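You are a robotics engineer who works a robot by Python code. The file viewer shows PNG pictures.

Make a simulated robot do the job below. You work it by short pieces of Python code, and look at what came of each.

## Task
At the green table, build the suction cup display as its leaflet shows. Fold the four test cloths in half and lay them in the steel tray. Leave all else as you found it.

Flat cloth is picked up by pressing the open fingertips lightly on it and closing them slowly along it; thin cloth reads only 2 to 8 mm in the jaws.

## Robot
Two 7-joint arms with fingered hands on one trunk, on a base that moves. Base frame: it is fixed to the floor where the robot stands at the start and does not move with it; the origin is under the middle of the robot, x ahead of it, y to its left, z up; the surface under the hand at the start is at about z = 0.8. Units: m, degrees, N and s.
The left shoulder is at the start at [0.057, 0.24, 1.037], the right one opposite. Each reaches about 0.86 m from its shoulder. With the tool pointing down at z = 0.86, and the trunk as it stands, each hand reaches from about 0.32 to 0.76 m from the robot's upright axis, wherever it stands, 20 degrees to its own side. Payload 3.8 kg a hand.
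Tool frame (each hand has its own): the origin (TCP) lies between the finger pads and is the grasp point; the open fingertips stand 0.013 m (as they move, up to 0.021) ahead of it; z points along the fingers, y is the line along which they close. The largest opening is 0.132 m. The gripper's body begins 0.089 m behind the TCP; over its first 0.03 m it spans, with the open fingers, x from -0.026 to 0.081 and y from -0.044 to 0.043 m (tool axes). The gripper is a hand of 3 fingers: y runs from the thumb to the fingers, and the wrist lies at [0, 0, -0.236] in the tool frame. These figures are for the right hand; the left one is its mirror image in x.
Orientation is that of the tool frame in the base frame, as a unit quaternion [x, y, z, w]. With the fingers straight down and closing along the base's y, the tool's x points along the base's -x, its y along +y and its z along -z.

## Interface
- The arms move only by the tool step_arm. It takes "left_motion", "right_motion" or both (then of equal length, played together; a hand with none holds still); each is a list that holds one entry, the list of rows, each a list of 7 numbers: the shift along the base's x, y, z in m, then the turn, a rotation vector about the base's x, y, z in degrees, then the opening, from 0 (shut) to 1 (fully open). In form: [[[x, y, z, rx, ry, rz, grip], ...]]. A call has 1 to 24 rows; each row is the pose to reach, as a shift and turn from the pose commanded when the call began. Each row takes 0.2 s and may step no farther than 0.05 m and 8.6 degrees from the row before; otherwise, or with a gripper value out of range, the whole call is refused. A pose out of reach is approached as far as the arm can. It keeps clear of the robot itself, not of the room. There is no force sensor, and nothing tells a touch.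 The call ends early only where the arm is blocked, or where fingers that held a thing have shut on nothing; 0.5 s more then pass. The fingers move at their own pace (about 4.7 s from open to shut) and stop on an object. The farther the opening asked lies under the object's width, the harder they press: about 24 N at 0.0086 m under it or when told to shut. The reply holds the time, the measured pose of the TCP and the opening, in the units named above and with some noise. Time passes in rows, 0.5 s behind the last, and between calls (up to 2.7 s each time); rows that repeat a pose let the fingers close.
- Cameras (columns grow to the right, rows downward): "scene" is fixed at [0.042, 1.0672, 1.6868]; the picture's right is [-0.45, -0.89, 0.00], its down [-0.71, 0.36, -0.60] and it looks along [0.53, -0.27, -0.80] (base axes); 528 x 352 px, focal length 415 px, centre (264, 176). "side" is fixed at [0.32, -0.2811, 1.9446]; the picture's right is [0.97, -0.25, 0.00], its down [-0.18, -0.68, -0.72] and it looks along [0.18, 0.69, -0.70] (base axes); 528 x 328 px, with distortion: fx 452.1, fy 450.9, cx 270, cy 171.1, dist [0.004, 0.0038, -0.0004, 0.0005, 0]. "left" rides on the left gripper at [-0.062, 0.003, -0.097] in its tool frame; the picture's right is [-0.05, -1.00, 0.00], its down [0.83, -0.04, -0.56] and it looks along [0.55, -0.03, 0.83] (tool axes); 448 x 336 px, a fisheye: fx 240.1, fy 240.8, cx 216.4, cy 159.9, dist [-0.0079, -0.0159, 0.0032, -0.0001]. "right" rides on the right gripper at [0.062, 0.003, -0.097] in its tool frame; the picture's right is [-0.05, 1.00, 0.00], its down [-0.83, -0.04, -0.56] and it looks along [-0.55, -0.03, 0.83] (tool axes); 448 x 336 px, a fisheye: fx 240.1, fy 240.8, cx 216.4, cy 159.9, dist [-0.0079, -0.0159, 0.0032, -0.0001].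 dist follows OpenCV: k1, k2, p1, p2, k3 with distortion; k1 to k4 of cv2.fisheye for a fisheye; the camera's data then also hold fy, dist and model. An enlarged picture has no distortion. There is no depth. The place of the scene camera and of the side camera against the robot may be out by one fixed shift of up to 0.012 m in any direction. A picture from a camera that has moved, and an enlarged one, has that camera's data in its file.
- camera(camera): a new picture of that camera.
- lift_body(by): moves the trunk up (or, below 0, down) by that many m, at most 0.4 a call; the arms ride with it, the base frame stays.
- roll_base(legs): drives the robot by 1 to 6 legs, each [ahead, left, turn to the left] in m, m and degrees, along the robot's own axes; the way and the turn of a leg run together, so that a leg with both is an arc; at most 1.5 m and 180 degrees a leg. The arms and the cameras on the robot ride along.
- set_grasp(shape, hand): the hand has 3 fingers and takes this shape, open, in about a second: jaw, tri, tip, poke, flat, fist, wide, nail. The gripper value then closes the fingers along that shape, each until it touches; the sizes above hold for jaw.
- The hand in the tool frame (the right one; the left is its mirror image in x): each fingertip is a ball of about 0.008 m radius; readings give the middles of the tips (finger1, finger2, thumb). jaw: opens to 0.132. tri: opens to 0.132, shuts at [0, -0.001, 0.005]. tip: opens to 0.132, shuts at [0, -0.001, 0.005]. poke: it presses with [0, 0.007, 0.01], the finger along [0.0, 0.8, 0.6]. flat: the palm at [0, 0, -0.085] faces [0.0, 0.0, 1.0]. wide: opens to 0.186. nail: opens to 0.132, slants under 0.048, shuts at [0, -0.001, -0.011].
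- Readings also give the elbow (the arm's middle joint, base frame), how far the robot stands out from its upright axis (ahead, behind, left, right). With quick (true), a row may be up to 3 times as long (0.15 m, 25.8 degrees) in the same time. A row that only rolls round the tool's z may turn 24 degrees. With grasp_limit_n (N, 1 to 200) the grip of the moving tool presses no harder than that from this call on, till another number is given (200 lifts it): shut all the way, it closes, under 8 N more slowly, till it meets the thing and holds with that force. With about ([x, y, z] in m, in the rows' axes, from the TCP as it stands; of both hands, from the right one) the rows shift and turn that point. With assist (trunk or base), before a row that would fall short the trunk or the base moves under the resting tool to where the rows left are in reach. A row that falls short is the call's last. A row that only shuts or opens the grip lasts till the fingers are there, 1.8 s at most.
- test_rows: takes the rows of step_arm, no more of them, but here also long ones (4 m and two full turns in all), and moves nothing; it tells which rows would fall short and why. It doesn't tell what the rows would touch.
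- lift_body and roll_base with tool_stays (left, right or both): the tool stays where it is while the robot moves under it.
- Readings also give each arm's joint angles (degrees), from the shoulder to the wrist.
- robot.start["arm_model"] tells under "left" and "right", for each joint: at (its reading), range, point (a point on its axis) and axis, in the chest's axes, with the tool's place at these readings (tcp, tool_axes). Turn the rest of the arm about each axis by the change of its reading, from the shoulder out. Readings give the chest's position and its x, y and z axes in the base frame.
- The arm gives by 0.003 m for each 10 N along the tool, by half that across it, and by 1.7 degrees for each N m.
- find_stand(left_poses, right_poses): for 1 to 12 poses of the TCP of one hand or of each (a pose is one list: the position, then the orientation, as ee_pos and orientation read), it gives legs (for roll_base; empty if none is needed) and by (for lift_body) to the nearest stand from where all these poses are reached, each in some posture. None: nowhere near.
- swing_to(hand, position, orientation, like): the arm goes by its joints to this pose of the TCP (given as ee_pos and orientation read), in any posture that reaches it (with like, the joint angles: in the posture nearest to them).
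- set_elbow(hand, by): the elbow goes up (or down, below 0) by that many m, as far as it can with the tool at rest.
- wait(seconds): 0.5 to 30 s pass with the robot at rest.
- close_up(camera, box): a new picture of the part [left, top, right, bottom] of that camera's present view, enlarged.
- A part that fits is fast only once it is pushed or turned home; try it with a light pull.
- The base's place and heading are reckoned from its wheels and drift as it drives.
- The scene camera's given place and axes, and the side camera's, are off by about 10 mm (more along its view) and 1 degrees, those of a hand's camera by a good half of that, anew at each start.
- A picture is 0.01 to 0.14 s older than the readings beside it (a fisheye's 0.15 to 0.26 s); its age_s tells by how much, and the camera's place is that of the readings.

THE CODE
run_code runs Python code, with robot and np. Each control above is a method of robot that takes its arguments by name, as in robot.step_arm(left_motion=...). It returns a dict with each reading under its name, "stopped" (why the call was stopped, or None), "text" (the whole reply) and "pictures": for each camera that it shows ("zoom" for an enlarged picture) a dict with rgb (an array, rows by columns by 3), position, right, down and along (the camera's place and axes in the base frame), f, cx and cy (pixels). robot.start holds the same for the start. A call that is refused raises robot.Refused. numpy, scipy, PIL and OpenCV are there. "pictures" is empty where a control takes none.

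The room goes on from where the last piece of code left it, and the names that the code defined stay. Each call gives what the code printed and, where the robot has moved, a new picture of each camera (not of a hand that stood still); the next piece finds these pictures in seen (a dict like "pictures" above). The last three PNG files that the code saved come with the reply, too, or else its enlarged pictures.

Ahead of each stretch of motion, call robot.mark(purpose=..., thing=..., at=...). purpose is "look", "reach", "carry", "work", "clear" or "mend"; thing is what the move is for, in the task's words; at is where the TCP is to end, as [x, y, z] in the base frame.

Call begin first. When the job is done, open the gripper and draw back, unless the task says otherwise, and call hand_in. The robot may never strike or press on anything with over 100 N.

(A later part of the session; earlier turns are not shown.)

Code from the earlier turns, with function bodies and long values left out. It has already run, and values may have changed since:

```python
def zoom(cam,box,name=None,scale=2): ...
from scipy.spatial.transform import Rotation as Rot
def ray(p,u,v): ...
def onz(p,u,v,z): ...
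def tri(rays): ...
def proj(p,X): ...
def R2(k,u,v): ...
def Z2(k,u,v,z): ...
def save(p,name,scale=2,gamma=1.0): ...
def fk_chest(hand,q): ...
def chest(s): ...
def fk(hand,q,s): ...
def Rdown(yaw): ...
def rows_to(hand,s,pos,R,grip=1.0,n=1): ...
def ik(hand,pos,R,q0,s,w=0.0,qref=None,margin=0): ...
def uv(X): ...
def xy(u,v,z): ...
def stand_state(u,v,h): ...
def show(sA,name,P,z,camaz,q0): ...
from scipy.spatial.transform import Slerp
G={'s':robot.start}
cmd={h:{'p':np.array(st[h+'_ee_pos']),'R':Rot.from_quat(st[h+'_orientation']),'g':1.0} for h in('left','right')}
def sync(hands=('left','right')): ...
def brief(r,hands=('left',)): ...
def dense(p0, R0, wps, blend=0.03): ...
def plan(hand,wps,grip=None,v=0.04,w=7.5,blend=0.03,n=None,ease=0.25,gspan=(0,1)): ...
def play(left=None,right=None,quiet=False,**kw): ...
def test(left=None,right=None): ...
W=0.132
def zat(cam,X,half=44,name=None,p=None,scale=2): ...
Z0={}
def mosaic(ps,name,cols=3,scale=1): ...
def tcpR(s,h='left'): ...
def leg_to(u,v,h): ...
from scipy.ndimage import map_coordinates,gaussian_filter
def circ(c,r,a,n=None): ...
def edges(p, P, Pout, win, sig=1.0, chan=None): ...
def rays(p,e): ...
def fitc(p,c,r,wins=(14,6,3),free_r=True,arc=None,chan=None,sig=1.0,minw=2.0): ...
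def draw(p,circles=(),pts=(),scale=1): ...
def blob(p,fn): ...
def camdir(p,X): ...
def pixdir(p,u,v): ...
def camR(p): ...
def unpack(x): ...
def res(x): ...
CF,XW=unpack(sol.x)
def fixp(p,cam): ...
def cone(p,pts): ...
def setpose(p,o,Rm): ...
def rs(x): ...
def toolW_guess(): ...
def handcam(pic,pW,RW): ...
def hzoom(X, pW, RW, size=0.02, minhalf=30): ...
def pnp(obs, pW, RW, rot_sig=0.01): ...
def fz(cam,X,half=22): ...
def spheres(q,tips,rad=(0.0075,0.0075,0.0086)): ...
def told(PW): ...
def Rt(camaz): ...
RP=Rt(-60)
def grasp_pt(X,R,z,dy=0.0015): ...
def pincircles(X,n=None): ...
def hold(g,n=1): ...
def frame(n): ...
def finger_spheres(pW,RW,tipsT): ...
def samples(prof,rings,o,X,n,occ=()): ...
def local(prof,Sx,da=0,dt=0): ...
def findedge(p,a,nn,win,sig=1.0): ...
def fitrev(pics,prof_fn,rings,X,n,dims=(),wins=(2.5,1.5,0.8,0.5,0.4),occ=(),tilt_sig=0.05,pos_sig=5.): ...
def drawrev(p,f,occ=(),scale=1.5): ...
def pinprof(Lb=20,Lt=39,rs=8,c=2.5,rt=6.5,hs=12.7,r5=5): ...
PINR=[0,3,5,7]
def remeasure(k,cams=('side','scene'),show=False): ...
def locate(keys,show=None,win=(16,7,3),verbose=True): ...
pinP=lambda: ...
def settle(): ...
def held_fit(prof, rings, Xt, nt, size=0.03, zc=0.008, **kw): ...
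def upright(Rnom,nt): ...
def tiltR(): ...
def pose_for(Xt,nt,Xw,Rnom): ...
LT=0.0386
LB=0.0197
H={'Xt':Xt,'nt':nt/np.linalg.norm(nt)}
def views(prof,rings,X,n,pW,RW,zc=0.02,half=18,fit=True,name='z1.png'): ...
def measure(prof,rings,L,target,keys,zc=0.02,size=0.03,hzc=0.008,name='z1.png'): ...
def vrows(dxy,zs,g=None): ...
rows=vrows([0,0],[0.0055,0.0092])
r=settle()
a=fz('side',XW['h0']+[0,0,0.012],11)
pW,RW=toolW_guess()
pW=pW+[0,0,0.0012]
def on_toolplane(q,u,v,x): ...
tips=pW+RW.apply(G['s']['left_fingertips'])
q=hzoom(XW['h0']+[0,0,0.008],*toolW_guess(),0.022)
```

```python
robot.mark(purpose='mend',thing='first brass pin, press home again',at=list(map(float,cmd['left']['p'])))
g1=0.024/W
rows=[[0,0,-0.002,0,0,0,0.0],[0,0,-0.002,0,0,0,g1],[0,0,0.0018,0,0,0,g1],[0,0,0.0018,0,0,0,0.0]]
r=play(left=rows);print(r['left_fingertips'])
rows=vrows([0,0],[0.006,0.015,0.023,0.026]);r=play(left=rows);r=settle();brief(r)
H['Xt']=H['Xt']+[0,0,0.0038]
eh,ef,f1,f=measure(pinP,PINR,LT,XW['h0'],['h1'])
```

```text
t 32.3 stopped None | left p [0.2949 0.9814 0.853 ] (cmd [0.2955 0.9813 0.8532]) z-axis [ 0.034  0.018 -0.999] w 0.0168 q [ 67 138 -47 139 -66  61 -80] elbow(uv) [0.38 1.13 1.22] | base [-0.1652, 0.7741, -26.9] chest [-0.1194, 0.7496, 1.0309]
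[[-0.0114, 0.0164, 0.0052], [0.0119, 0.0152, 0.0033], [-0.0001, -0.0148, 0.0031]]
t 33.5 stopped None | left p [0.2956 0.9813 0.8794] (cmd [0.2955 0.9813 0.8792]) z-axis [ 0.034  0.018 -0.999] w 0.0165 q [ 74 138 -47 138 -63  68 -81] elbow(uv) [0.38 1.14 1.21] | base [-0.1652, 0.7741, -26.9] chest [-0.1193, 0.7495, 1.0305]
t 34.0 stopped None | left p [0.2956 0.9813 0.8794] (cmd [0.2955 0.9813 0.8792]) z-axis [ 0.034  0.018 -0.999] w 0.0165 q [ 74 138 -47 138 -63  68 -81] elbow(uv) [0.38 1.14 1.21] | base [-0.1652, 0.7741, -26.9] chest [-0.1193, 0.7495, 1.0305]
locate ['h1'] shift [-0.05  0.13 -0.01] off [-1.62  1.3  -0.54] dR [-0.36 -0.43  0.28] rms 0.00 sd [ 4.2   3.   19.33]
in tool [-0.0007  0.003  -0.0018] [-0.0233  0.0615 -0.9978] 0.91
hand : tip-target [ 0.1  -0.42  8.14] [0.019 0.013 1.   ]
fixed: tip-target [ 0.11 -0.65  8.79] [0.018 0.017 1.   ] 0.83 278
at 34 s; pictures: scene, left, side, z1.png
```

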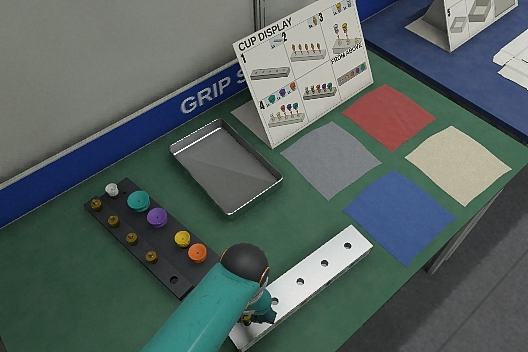

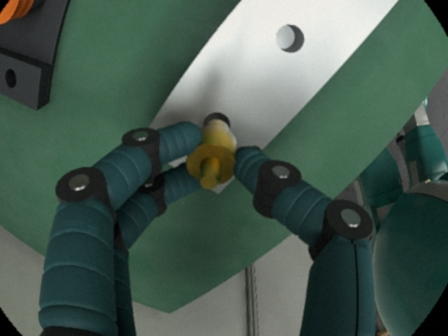

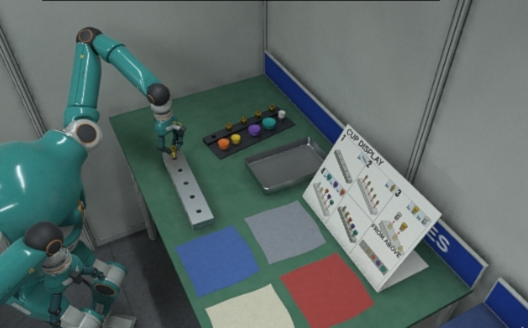

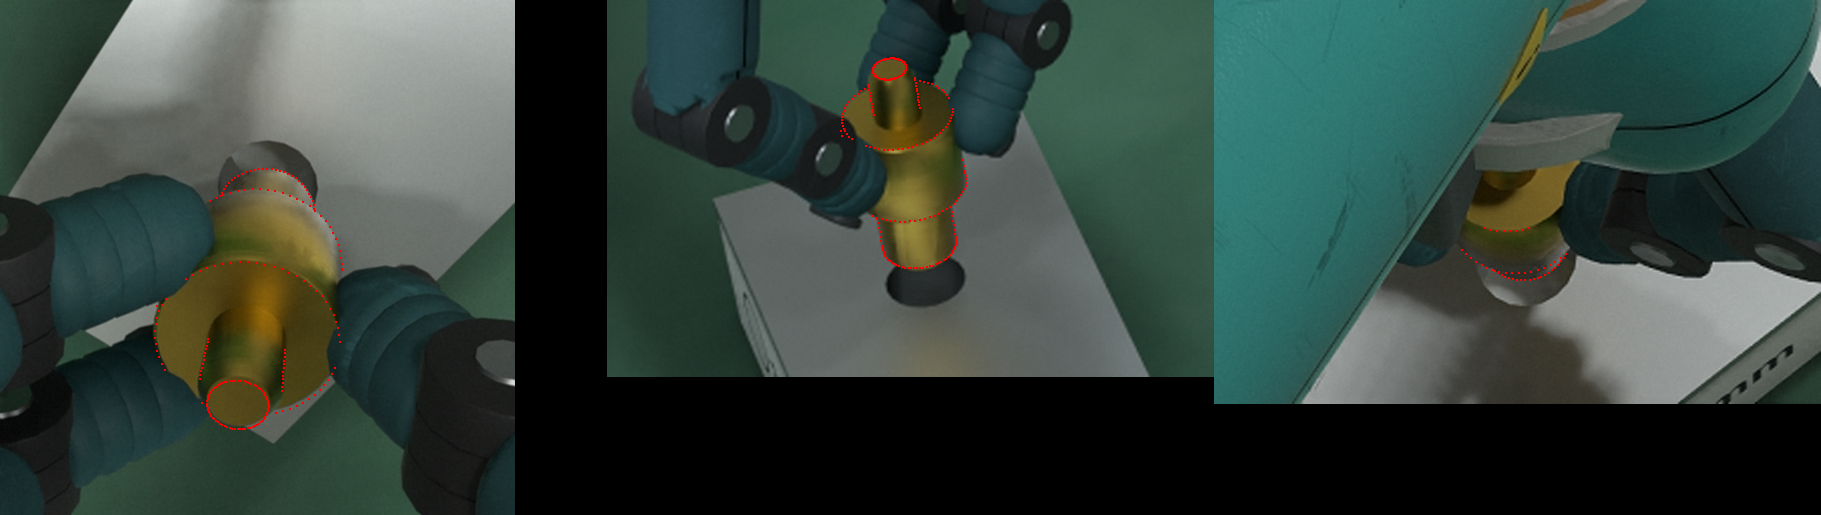

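```python
def insert_rows(e,n,Ltip,zs):
    # e: tip minus target (world), n: part axis (world); zs: tip heights over the target
    ax=np.cross(n/np.linalg.norm(n),[0,0,1]);Rc=Rot.from_rotvec(ax)
    pW,RW=toolW_guess();tip=RW.apply(H['Xt']-H['nt']*Ltip)
    rows=[]
    for z in zs:
        d=np.array([0,0,z])-e+tip-Rc.apply(tip)
        rows.append([float(x) for x in np.r_[d,np.degrees(ax),cmd['left']['g']]])
    return rows
e=(eh+ef)/2;e[2]=ef[2];n=(f1['n']+f['n'])/2
DEP=LT-LB
rows=insert_rows(e,n,LT,[0.004,0.0,-0.006,-0.013,-DEP,-DEP-0.005,-DEP-0.010,-DEP-0.0135])
print(test(left=rows))
robot.mark(purpose='work',thing='first brass pin into the bar',at=list(map(float,cmd['left']['p']+rows[-1][:3])))
r=play(left=rows);r=settle();brief(r);print(r['left_fingertips'])
eh,ef,f1,f=measure(pinP,[0,3,5],LB,XW['h0'],['h1'])
```

```text
True
t 36.0 stopped None | left p [0.2945 0.981  0.8488] (cmd [0.2947 0.9813 0.838 ]) z-axis [ 0.062  0.032 -0.998] w 0.0186 q [ 70 136 -49 141 -70  62 -76] elbow(uv) [0.39 1.13 1.21] | base [-0.1653, 0.7741, -26.9] chest [-0.121, 0.749, 1.0307]
t 36.5 stopped None | left p [0.2946 0.981  0.8486] (cmd [0.2947 0.9813 0.838 ]) z-axis [ 0.062  0.032 -0.998] w 0.0186 q [ 70 136 -49 141 -70  62 -76] elbow(uv) [0.39 1.13 1.21] | base [-0.1652, 0.7741, -26.9] chest [-0.1209, 0.7489, 1.0306]
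[[-0.0118, 0.0157, 0.0044], [0.0119, 0.0152, 0.0033], [0.0001, -0.0133, 0.0021]]
locate ['h1'] shift [-0.07 -0.2   0.05] off [-1.69  1.1  -0.49] dR [-0.36 -0.43  0.28] rms 0.00 sd [ 4.66  3.46 19.14]
in tool [-0.0006  0.0037 -0.0049] [-0.0338  0.0673 -0.9972] 0.91
hand : tip-target [-0.09  0.04 -0.5 ] [ 0.003 -0.004  1.   ]
fixed: tip-target [-0.04 -0.84  0.95] [0.007 0.001 1.   ] 0.77 212
at 37 s; pictures: scene, left, side, z1.png
```

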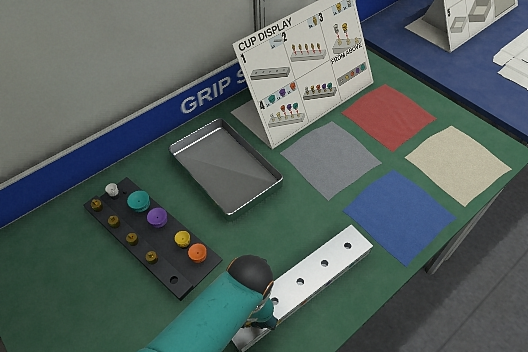

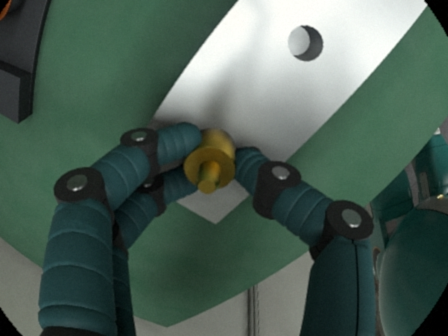

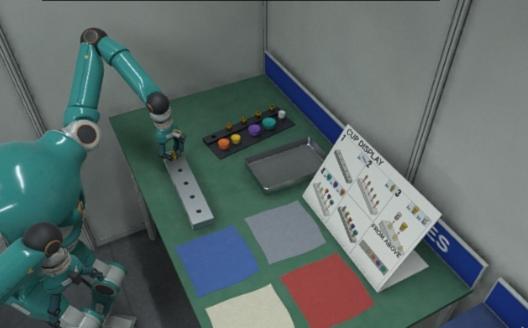

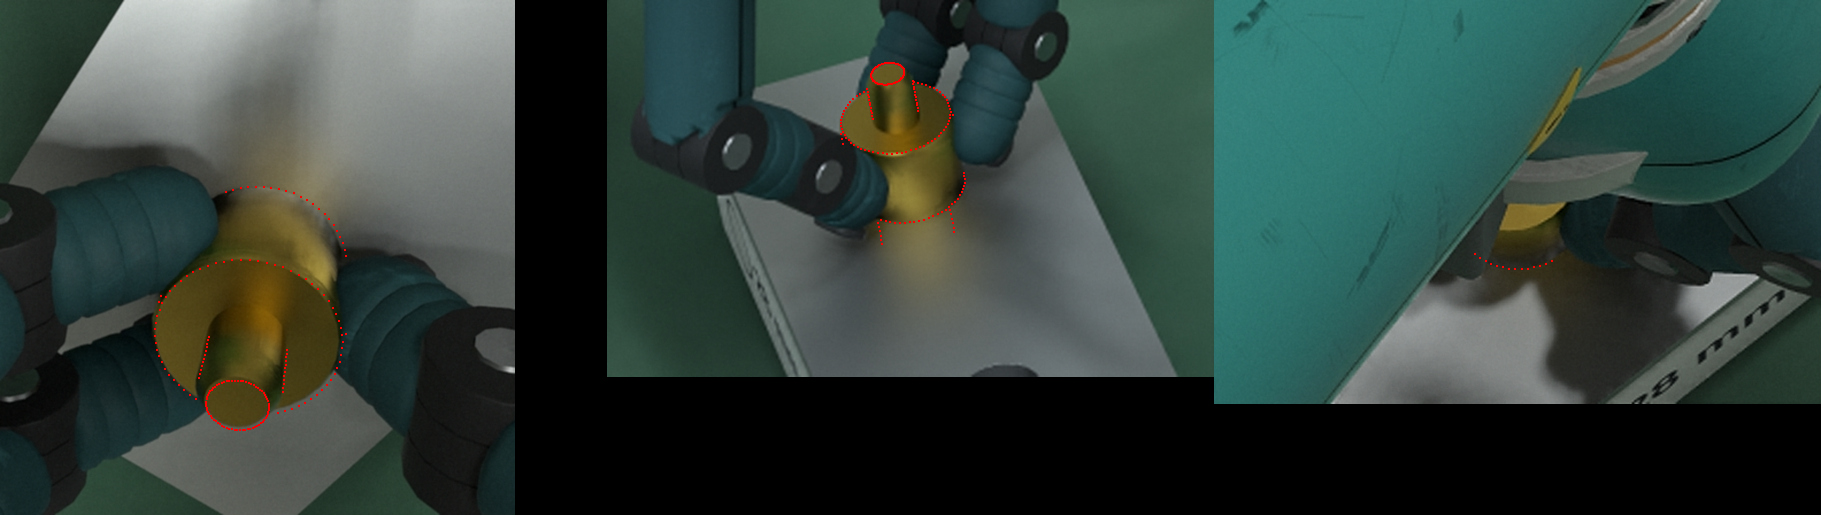

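```python
def pin_height(X0,rings=(0,3)):
    occ=finger_spheres(*toolW_guess(),G['s']['left_fingertips'])
    q=fz('side',X0,11);f=fitrev([q],pinP,list(rings),X0,[0,0,1],occ=occ,tilt_sig=1e-4)
    o=q['position'];d=f['X']-o;t=((X0-o)[:2]@d[:2])/(d[:2]@d[:2]);return (o+t*d)[2]
Xs=XW['h0']+[0,0,0.020]
print('pressed',pin_height(Xs))
for zs_ in([0.007,0.0125],[0.0015],[0.0015]):
    r=play(left=vrows([0,0],zs_),quiet=True);r=settle()
    Xt,nt,f1,im=held_fit(pinP,[0,3,5],H['Xt'],H['nt']);H['Xt'],H['nt']=Xt,nt
    h=pin_height(Xs)
    print('cmd z %.4f meas %.4f pin top %.4f in tool %.4f w %.4f'%(cmd['left']['p'][2],r['left_ee_pos'][2],h,Xt[2],r['left_width']))
    if h>0.8555: break
save(im,'z1.png',1)
```

```text
pressed 0.8539602970287907
cmd z 0.8505 meas 0.8500 pin top 0.8539 in tool -0.0034 w 0.0180
cmd z 0.8520 meas 0.8521 pin top 0.8557 in tool -0.0033 w 0.0174
at 39 s; pictures: scene, left, side, z1.png
```

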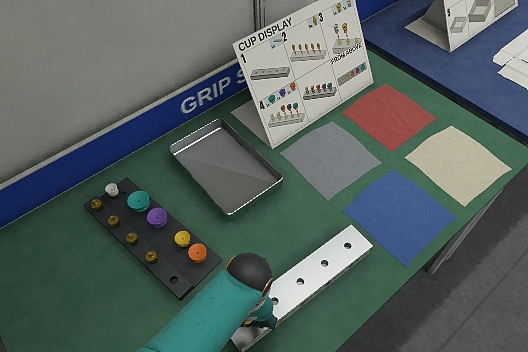

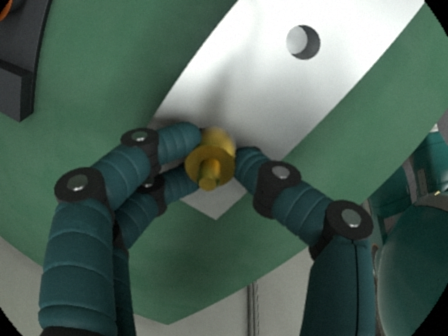

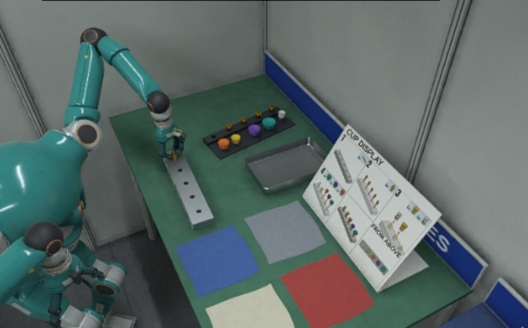

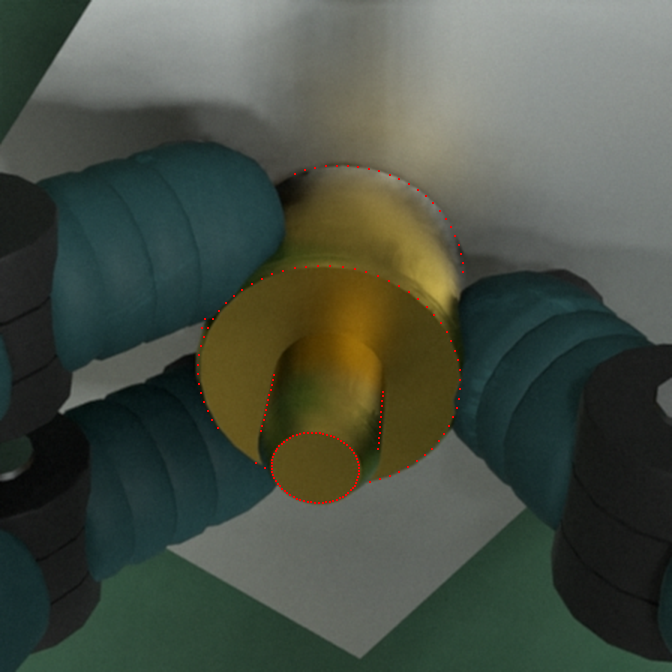

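```python
robot.mark(purpose='mend',thing='first brass pin, press home again',at=list(map(float,cmd['left']['p'])))
r=play(left=vrows([0,0],[0.006,0.015,0.022,0.024]),quiet=True);r=settle();brief(r)
eh,ef,f1,f=measure(pinP,PINR,LT,XW['h0'],['h1'])
e=(eh+ef)/2;e[2]=ef[2]-0.0005;n=(f1['n']+f['n'])/2
rows=insert_rows(e,n,LT,[0.002,-0.004,-0.010,-DEP+0.005])
robot.mark(purpose='work',thing='first brass pin into the bar',at=list(map(float,cmd['left']['p']+rows[-1][:3])))
r=play(left=rows,quiet=True)
def probe(dz,X=None):
    r=play(left=vrows([0,0],dz),quiet=True) if dz else G['s']
    r=settle();z=np.mean([robot.camera(camera='left')['pictures']['left']['position'][2] for _ in range(1)])
    h=pin_height(Xs+[0,0,max(0,r['left_ee_pos'][2]-0.8503)])
    print('cmd z %.4f meas %.4f lag %.1f pin top %.4f'%(cmd['left']['p'][2],r['left_ee_pos'][2],(r['left_ee_pos'][2]-cmd['left']['p'][2])*1000,h));return h
probe(None)
for k in range(5): probe([-0.0012])
```

```text
t 40.1 stopped None | left p [0.2945 0.9812 0.8762] (cmd [0.2947 0.9813 0.876 ]) z-axis [ 0.05   0.03  -0.998] w 0.0174 q [ 73 138 -46 139 -64  67 -80] elbow(uv) [0.37 1.13 1.22] | base [-0.1652, 0.7741, -26.9] chest [-0.1193, 0.7494, 1.0303]
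locate ['h1'] shift [ 0.13 -0.05 -0.02] off [-1.56  1.05 -0.51] dR [-0.36 -0.43  0.28] rms 0.00 sd [ 3.94  2.85 19.4 ]
in tool [-0.0008  0.0036 -0.0031] [-0.0428  0.0732 -0.9964] 0.9
hand : tip-target [-0.77  0.13  6.39] [ 0.025 -0.005  1.   ]
fixed: tip-target [-0.7   1.77  6.2 ] [ 0.024 -0.003  1.   ] 0.77 267
cmd z 0.8563 meas 0.8563 lag -0.0 pin top 0.8597
cmd z 0.8551 meas 0.8548 lag -0.3 pin top 0.8584
cmd z 0.8539 meas 0.8536 lag -0.3 pin top 0.8570
cmd z 0.8527 meas 0.8533 lag 0.6 pin top 0.8567
cmd z 0.8515 meas 0.8516 lag 0.1 pin top 0.8550
cmd z 0.8503 meas 0.8504 lag 0.1 pin top 0.8539
at 47 s; pictures: scene, side, z1.png
```

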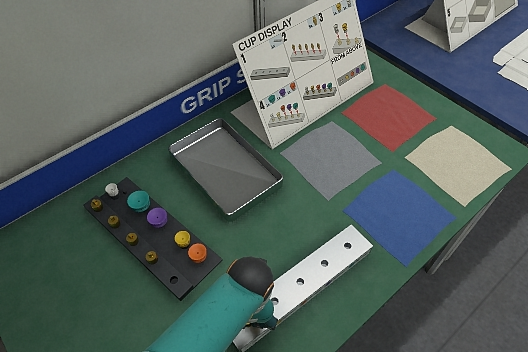

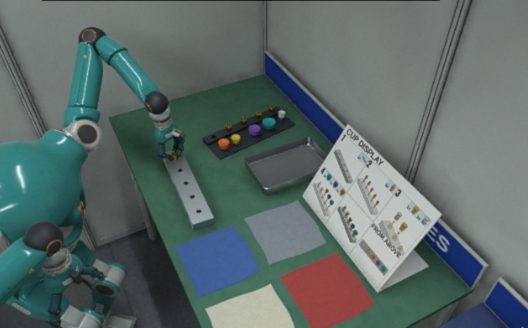

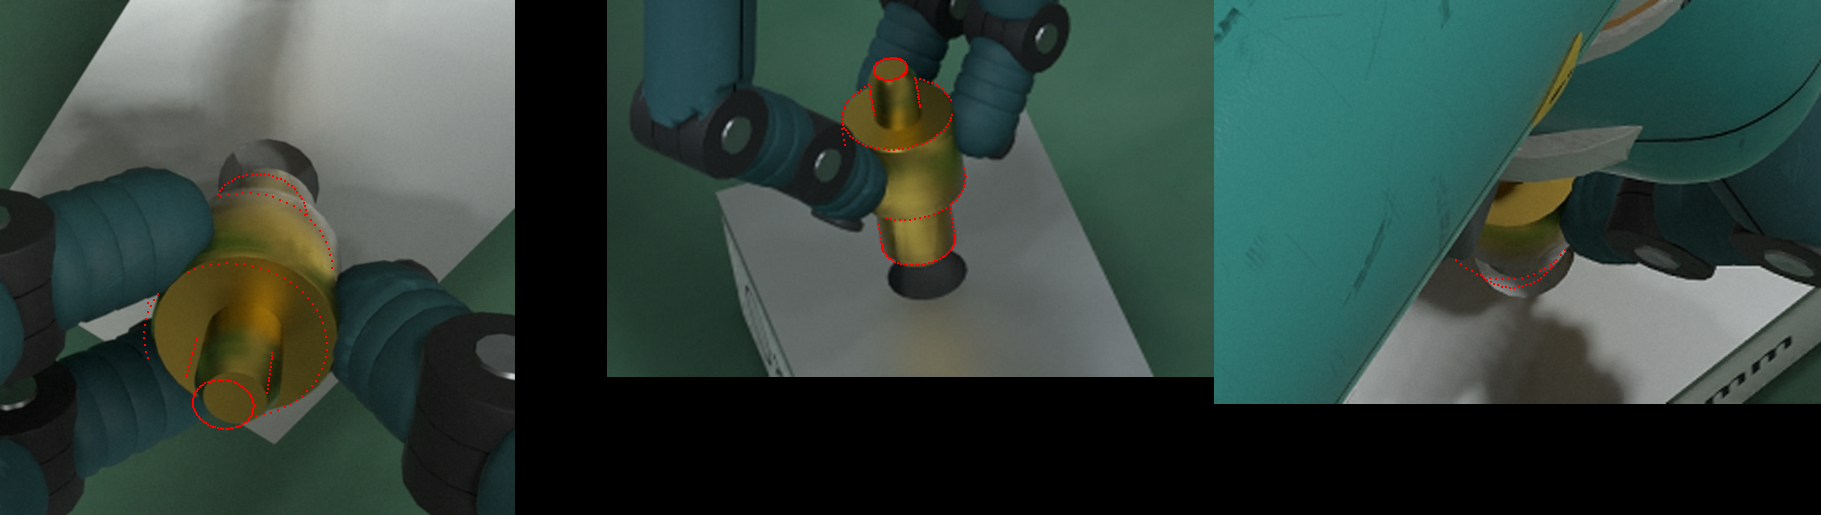

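```python
r=play(left=vrows([0,0],[-0.003,-0.005,-0.002,0.0]),quiet=True)
probe(None)
for k in range(2):
    h=probe([0.0005])
    if h>0.8543: break
```

```text
cmd z 0.8503 meas 0.8503 lag -0.0 pin top 0.8539
cmd z 0.8508 meas 0.8508 lag -0.0 pin top 0.8545
at 49 s; pictures: scene, side, 260_zoom.png, 264_zoom.png
```

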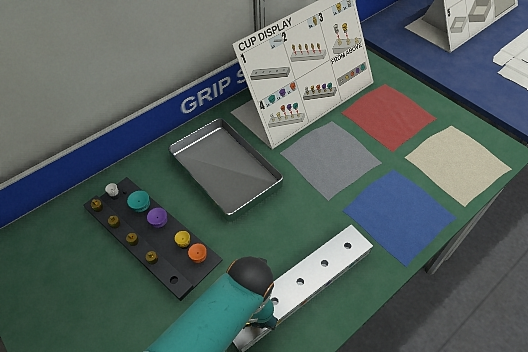

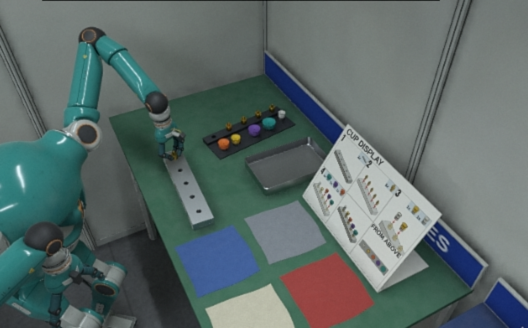

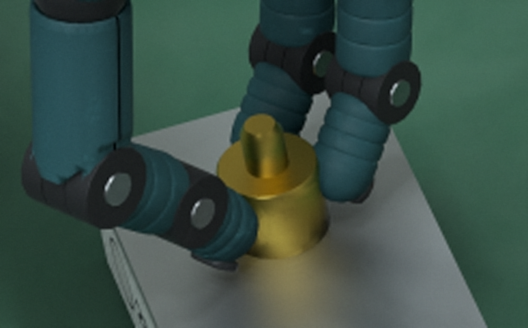

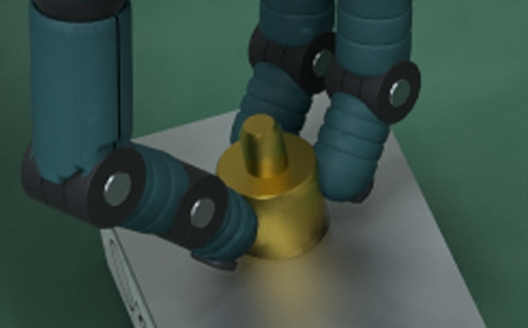

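```python
robot.mark(purpose='work',thing='first brass pin into the bar',at=list(map(float,cmd['left']['p']-[0,0,0.0005])))
GO=0.036/W
r=play(left=[[0,0,-0.004,0,0,0,0.0],[0,0,-0.001,0,0,0,0.0]],quiet=True)
robot.mark(purpose='clear',thing='first brass pin',at=list(map(float,cmd['left']['p']+[0,0,0.04])))
r=play(left=hold(GO),quiet=True);G['held']=[]
OFF={'rack':np.array([-0.0016,0.0032,-0.0008]),'bar':G['off'].copy()}
PIN_XT=np.array([-0.0005,0.003,-0.002]);PIN_NT=np.array([-0.015,0.055,-1]);PIN_NT/=np.linalg.norm(PIN_NT)
def go_over(P,R,zclear,hover,grip=None,v=0.04,rise=None):
    c=cmd['left']['p'];Ph=P+[0,0,hover]
    zt=max(zclear,Ph[2]+0.005)
    wps=[(np.r_[c[:2],max(zclear,c[2]+0.004)],None),((c+Ph)/2*[1,1,0]+[0,0,zt+0.012],None),(np.r_[Ph[:2],zt],R),(Ph,R)]
    R0=cmd['left']['R'];wps[1]=(wps[1][0],Slerp([0,1],Rot.concatenate([R0,R]))(0.5))
    rows=plan('left',wps,grip=grip,v=v,blend=0.015,gspan=(0.25,0.9))
    return rows
G['off']=OFF['rack'].copy()
P,R=pose_for(PIN_XT,PIN_NT,XW['pb1'],RP)
rows=go_over(P,R,0.893,0.035);print(len(rows),test(left=rows))
robot.mark(purpose='reach',thing='second brass pin',at=list(map(float,P)))
r=play(left=rows);settle()
XW['qb0']=XW['h0']+[0,0,0.0199]
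pW,RW=locate(['pb1','pb2','pb3','r_yellow','c_yellow','r_orange','c_orange','h0'],show='z1.png')
a=fz('side',XW['qb0'],14);b=fz('scene',XW['qb0'],20)
f=fitrev([a,b],pinP,[0,3,5],XW['qb0'],[0,0,1]);print(f['X']-XW['h0'],f['n'],f['inl'])
mosaic([drawrev(a,f),drawrev(b,f)],'z2.png',2)
```

```text
11 True
t 54.0 stopped None | left p [0.5199 1.1067 0.8765] (cmd [0.5205 1.1069 0.8773]) z-axis [ 0.041  0.03  -0.999] w 0.0360 q [  67  110  -41   78  -74   86 -115] elbow(uv) [0.49 1.1  1.11] | base [-0.1652, 0.7741, -26.9] chest [-0.1193, 0.7494, 1.0303]
skip pb1
skip pb2
skip h0
locate ['pb3', 'r_yellow', 'c_yellow', 'r_orange', 'c_orange'] shift [ 0.2  -0.05  1.65] off [-1.4   3.15  0.85] dR [-0.3  -0.54  0.31] rms 0.55 sd [0.25 0.23 0.36]
[ 0.0001 -0.0007  0.0202] [-0.0034  0.0008  1.    ] 0.8830022075055187
at 55 s; pictures: scene, left, side, z1.png, z2.png
```

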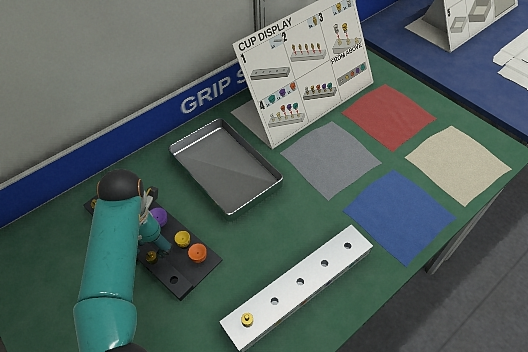

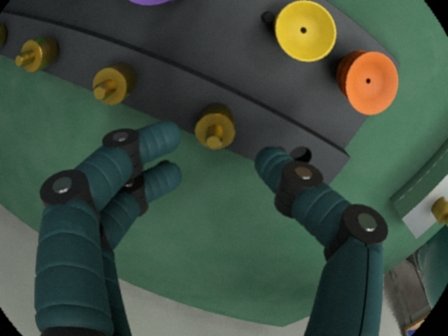

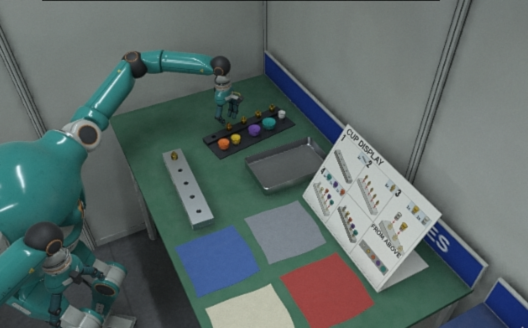

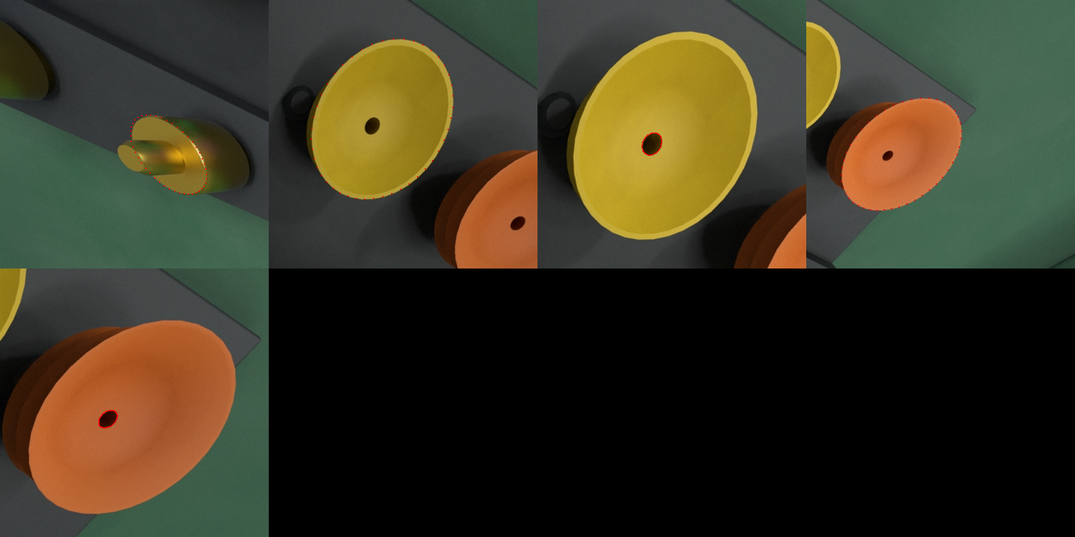

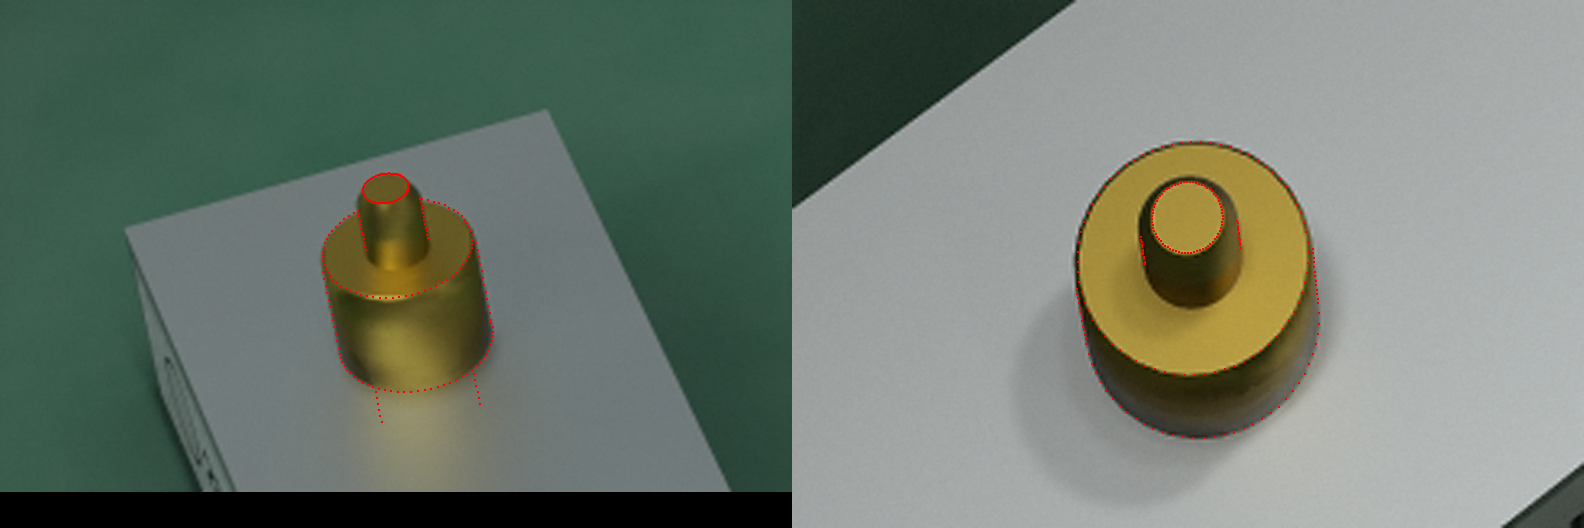

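```python
def target_in_tool(prof,rings,Xw,Xt_des,size=0.03,name=None):
    # where the standing part lies in the tool frame (hand camera, part upright at its known height)
    pW,RW=toolW_guess();occ=finger_spheres(pW,RW,G['s']['left_fingertips'])[:27]
    q=hzoom(Xw-[0,0,0.005],pW,RW,size);f=fitrev([q],prof,rings,Xw,[0,0,1],occ=occ,tilt_sig=0.01,pos_sig=2.)
    if name: save(drawrev(q,f,occ),name,1)
    return f
def descend(P,R,grip=None,v=0.012):
    c=cmd['left']['p'];rows=plan('left',[(np.r_[P[:2],c[2]+(P[2]-c[2])*0.35],R),(P,R)],grip=grip,v=v,blend=0.005);return rows
f=target_in_tool(pinP,[0,3],XW['pb1'],None,name='z1.png');print((f['X']-XW['pb1'])*1000,f['inl'])
P,R=pose_for(PIN_XT,PIN_NT,XW['pb1'],RP);OFF['rack']=G['off'].copy()
rows=descend(P,R);print(len(rows),test(left=rows))
r=play(left=rows);settle()
f=target_in_tool(pinP,[0,3],XW['pb1'],None,name='z2.png');pW,RW=toolW_guess();print((f['X']-XW['pb1'])*1000,f['inl'],'in tool',RW.inv().apply(f['X']-pW))
```

```text
[-0.087   0.1751 -0.0017] 0.9132653061224489
5 True
t 56.0 stopped None | left p [0.5202 1.1073 0.8399] (cmd [0.5203 1.107  0.8406]) z-axis [ 0.041  0.03  -0.999] w 0.0360 q [  63  110  -43   80  -74   80 -115] elbow(uv) [0.49 1.1  1.11] | base [-0.1652, 0.7741, -26.9] chest [-0.1193, 0.7494, 1.0303]
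[0.1566 0.1314 0.2535] 0.9893617021276596 in tool [-0.0007  0.0031 -0.0026]
at 56 s; pictures: scene, left, side, z1.png, z2.png
```

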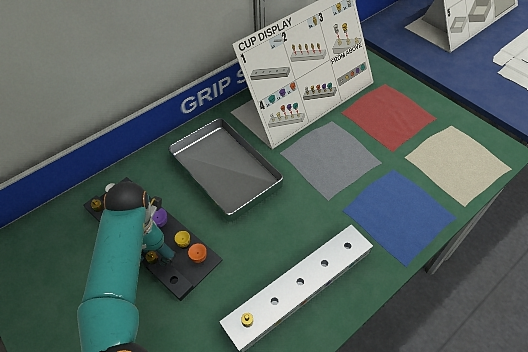

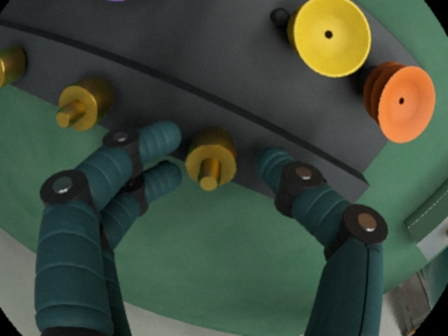

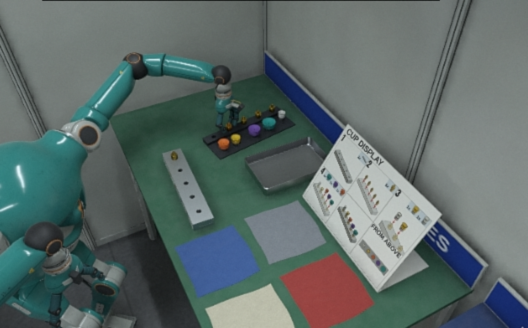

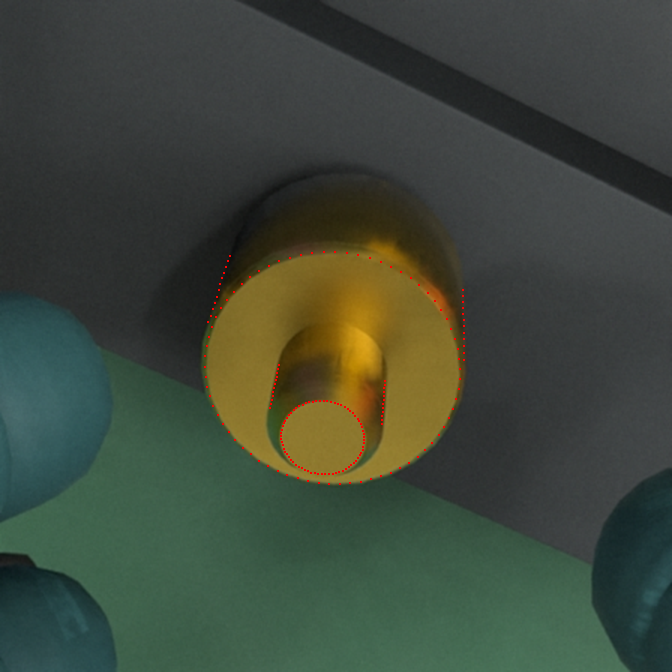

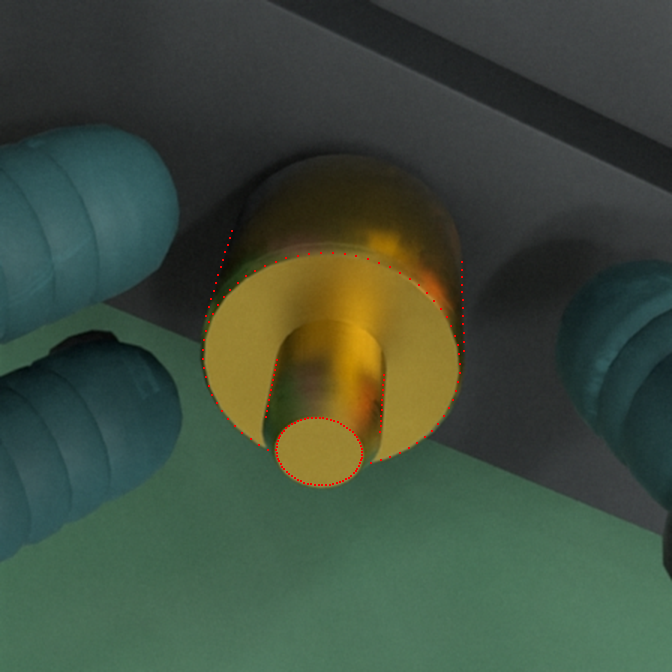

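```python
def carry_rows(P,R,zclear,v=0.04,first=0.025):
    c=cmd['left']['p'];R0=cmd['left']['R'];Rm=Slerp([0,1],Rot.concatenate([R0,R]))(0.5)
    lift=[[0,0,z,0,0,0,cmd['left']['g']] for z in(0.005,0.015)]
    save_=dict(cmd['left']);cmd['left']['p']=c+[0,0,0.015]
    wps=[(np.r_[c[:2],max(zclear-0.008,c[2]+0.04)],None),((c+P)/2*[1,1,0]+[0,0,zclear+0.008],Rm),(np.r_[P[:2],max(zclear-0.008,P[2]+0.012)],R),(P,R)]
    rows=plan('left',wps,v=v,blend=0.015,ease=0.22);cmd['left'].update(save_)
    for x in rows: x[2]+=0.015
    return lift+rows
def pin_carry(i_hole,name):
    r=play(left=hold(0.0),quiet=True);print('grip',r['left_width'])
    H['Xt'],H['nt']=PIN_XT.copy(),PIN_NT.copy();G['held']=[(np.array([0,0.002,0.01]),0.014)]
    Xt,nt,f1,im=held_fit(pinP,[0,3,5],H['Xt'],H['nt']);print('held',Xt,nt,f1['inl']);H['Xt'],H['nt']=Xt,nt
    G['off']=OFF['bar'].copy()
    P,R=pose_for(H['Xt'],H['nt'],XW['h%d'%i_hole]+[0,0,LT+0.008],RP)
    rows=carry_rows(P,R,0.905);ok=test(left=rows);print(len(rows),ok)
    if not ok: return
    robot.mark(purpose='carry',thing=name,at=list(map(float,P)))
    r=play(left=rows);settle()
    keys=[k for k in('h%d'%(i_hole+1),'h%d'%(i_hole-1),'qb%d'%(i_hole-1),'qb%d'%(i_hole+1)) if k in XW and not(k[0]=='h' and 'qb'+k[1] in XW)]
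    return measure(pinP,PINR,LT,XW['h%d'%i_hole],keys)
XW['qb0']=XW['h0']+[0.0001,-0.0007,0.0201]
eh,ef,f1,f=pin_carry(1,'second brass pin')
```

```text
grip 0.0154
held [-0.0006  0.0028 -0.0027] [-0.0259  0.0512 -0.9984] 0.9685863874345549
13 True
t 61.0 stopped None | left p [0.3062 0.913  0.8781] (cmd [0.3071 0.9127 0.8783]) z-axis [ 0.046  0.019 -0.999] w 0.0151 q [ 70 118 -30 136 -70  81 -61] elbow(uv) [0.46 1.11 1.15] | base [-0.1652, 0.7741, -26.9] chest [-0.1193, 0.7494, 1.0299]
locate ['h2'] shift [-1.04 -0.08  0.21] off [-2.59  0.98 -0.29] dR [-0.3  -0.54  0.31] rms 0.00 sd [ 3.78  3.06 19.41]
in tool [-0.0005  0.0032 -0.0026] [-0.0248  0.0577 -0.998 ] 0.93
hand : tip-target [-1.49  0.46  8.16] [0.004 0.007 1.   ]
fixed: tip-target [-1.29  0.28  9.02] [0.01  0.008 1.   ] 0.8 301
at 62 s; pictures: scene, left, side, z1.png
```

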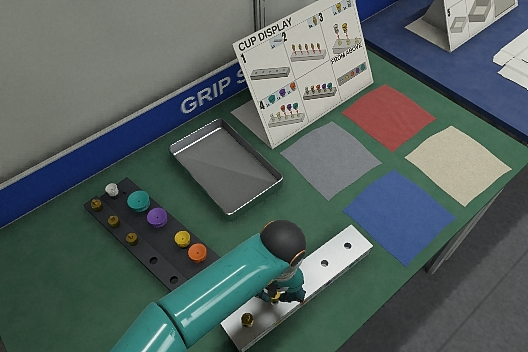

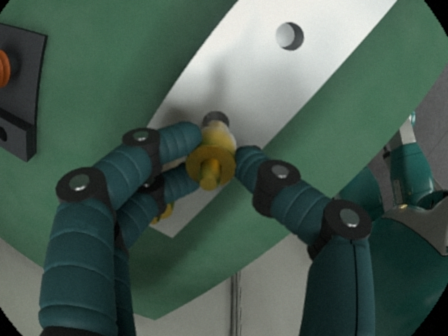

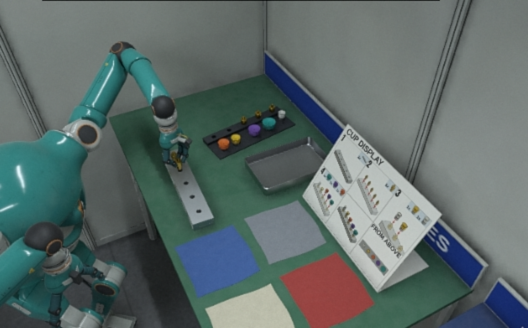

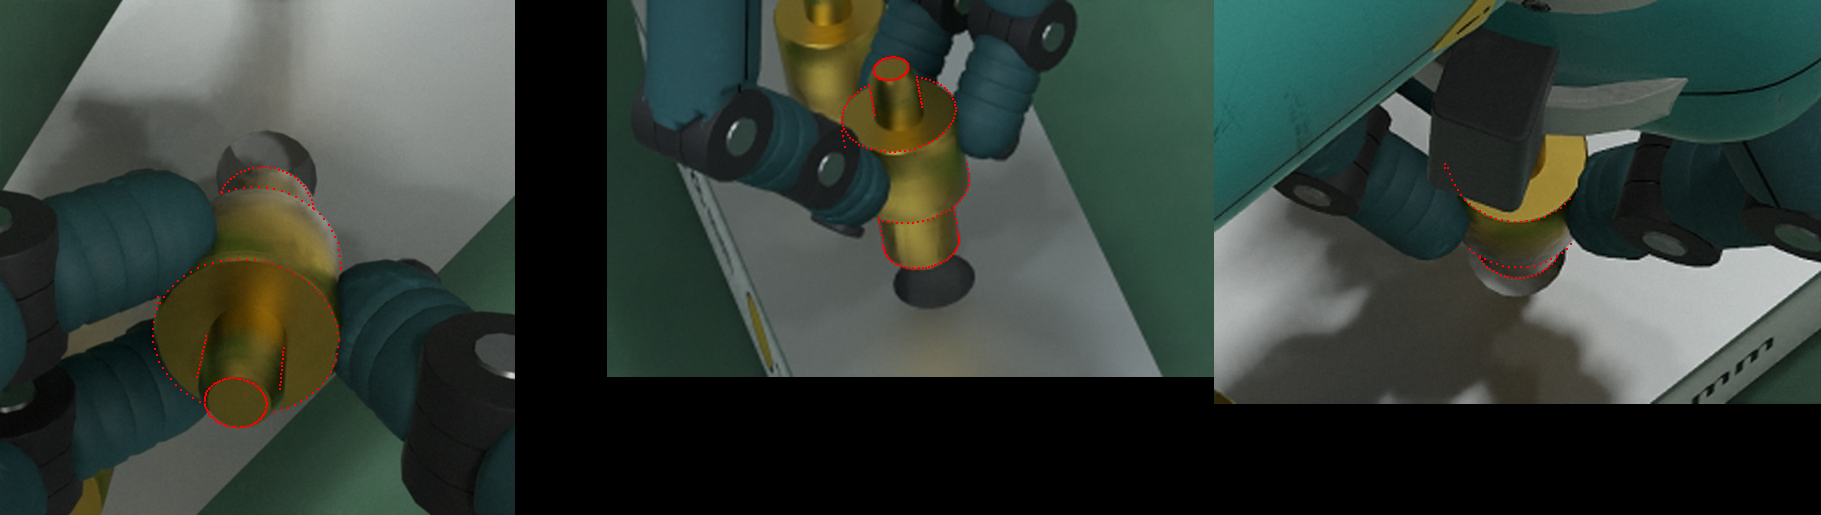

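```python
def pin_insert(i,eh,ef,f1,f,name):
    e=(eh+ef)/2 if np.linalg.norm((eh-ef)[:2])<0.0012 else eh.copy();e[2]=(eh[2]+ef[2])/2;n=(f1['n']+f['n'])/2
    OFF['bar']=G['off'].copy()
    rows=insert_rows(e,n,LT,[0.004,0.0,-0.006,-0.013,-DEP,-DEP-0.005,-DEP-0.0055,-DEP-0.0003])
    if not test(left=rows): return False
    robot.mark(purpose='work',thing=name+' into the bar',at=list(map(float,cmd['left']['p']+rows[-1][:3])))
    r=play(left=rows);return True
pin_insert(1,eh,ef,f1,f,'second brass pin')
Xs=XW['h1']+[0,0,0.020]
def probe(dz):
    if dz: play(left=vrows([0,0],dz),quiet=True)
    r=settle();h=pin_height(Xs)
    print('cmd z %.4f meas %.4f lag %.1f pin top %.4f'%(cmd['left']['p'][2],r['left_ee_pos'][2],(r['left_ee_pos'][2]-cmd['left']['p'][2])*1000,h));return h
probe(None);probe([0.0012])
```

```text
t 63.4 stopped None | left p [0.3078 0.9124 0.8508] (cmd [0.3082 0.9121 0.8504]) z-axis [ 0.051  0.028 -0.998] w 0.0154 q [ 66 115 -31 137 -75  79 -59] elbow(uv) [0.47 1.11 1.14] | base [-0.1652, 0.7741, -26.9] chest [-0.1191, 0.7494, 1.0298]
cmd z 0.8504 meas 0.8508 lag 0.4 pin top 0.8541
cmd z 0.8516 meas 0.8515 lag -0.1 pin top 0.8547
at 65 s; pictures: scene, left, side, 302_zoom.png, 305_zoom.png
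```

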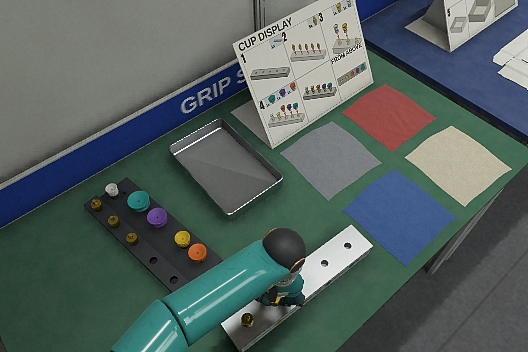

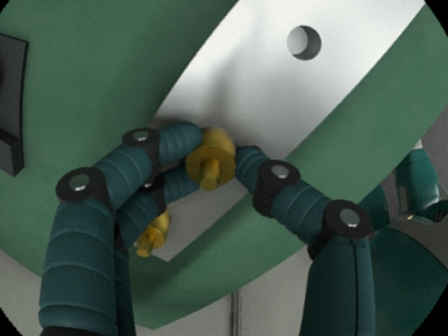

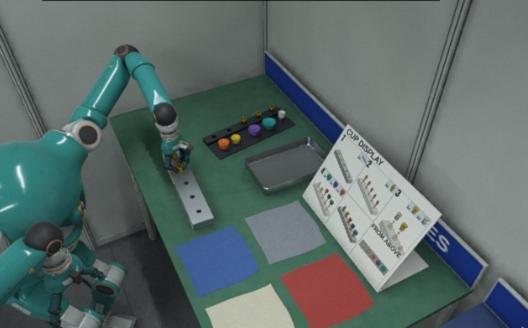

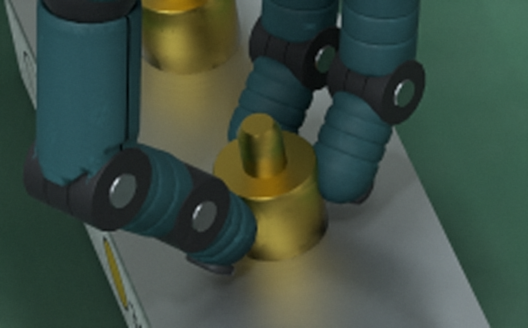

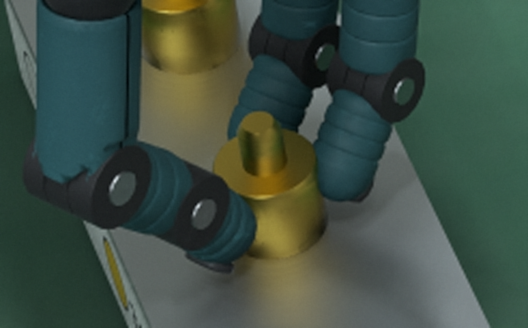

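```python
def release(name,g=GO):
    robot.mark(purpose='clear',thing=name,at=list(map(float,cmd['left']['p']+[0,0,0.04])))
    r=play(left=hold(g),quiet=True);G['held']=[]
def note_pin(i):
    X0=XW['h%d'%i]+[0,0,0.02];occ=finger_spheres(*toolW_guess(),G['s']['left_fingertips'])
    a=fz('side',X0,14);b=fz('scene',X0,20);f=fitrev([a,b],pinP,[0,3,5],X0,[0,0,1],occ=occ)
    print('pin in hole',i,((f['X']-XW['h%d'%i])*1000).round(2),f['n'].round(3),round(f['inl'],2));XW['qb%d'%i]=f['X']
    return [drawrev(a,f,occ,1),drawrev(b,f,occ,1)]
def pin_reach(i,name,keys):
    G['off']=OFF['rack'].copy()
    P,R=pose_for(PIN_XT,PIN_NT,XW['pb%d'%i],RP)
    rows=go_over(P,R,0.893,0.035);ok=test(left=rows);print(len(rows),ok)
    if not ok: return False
    robot.mark(purpose='reach',thing=name,at=list(map(float,P)))
    r=play(left=rows);settle();return True
def pin_down(i,keys):
    locate(keys)
    f=target_in_tool(pinP,[0,3],XW['pb%d'%i],None);d=f['X']-XW['pb%d'%i];print('pin seen at',(d*1000).round(2),round(f['inl'],2))
    if f['inl']<0.8 or np.linalg.norm(d)>0.0012: save(drawrev(hzoom(f['X'],*toolW_guess(),0.03),f),'z1.png',1);return False
    OFF['rack']=G['off'].copy();P,R=pose_for(PIN_XT,PIN_NT,XW['pb%d'%i]+d*[1,1,0],RP)
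    rows=descend(P,R)
    if not test(left=rows): return False
    r=play(left=rows);settle()
    f=target_in_tool(pinP,[0,3],XW['pb%d'%i],None,name='z2.png');pW,RW=toolW_guess();Xt=RW.inv().apply(f['X']-pW);print('in tool',Xt,round(f['inl'],2))
    return np.linalg.norm(Xt-PIN_XT)<0.0018
r=play(left=vrows([0,0],[-0.003,-0.0012]),quiet=True)
release('second brass pin')
if pin_reach(2,'third brass pin',None):
    mosaic(note_pin(1),'z3.png',2)
    ok=pin_down(2,['pb3','pb4','r_purple','c_purple','r_teal','c_teal','r_yellow','c_yellow','r_orange','c_orange']);print(ok)
```

```text
14 True
t 69.8 stopped None | left p [0.5849 1.1319 0.8751] (cmd [0.5854 1.1323 0.8756]) z-axis [ 0.041  0.028 -0.999] w 0.0360 q [  80   93  -37   51  -94   99 -129] elbow(uv) [0.54 1.04 1.06] | base [-0.1652, 0.7741, -26.9] chest [-0.1193, 0.7495, 1.0304]
pin in hole 1 [ 0.54 -0.14 20.15] [-0.003  0.002  1.   ] 0.85
locate ['pb3', 'pb4', 'r_purple', 'c_purple', 'r_yellow', 'c_yellow', 'r_orange', 'c_orange'] shift [-0.46  0.92 -0.71] off [-1.86  4.08  0.14] dR [-0.28 -0.65  0.27] rms 0.45 sd [0.15 0.17 0.24]
pin seen at [-0.06  0.19 -0.3 ] 0.93
t 71.5 stopped None | left p [0.5855 1.1323 0.8415] (cmd [0.5858 1.1316 0.8413]) z-axis [ 0.041  0.03  -0.999] w 0.0360 q [  75   92  -37   53  -92   94 -128] elbow(uv) [0.53 1.05 1.05] | base [-0.1652, 0.7741, -26.9] chest [-0.1193, 0.7494, 1.0304]
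in tool [-0.0012  0.0027 -0.0018] 0.99
True
at 72 s; pictures: scene, left, side, z3.png, z2.png
```

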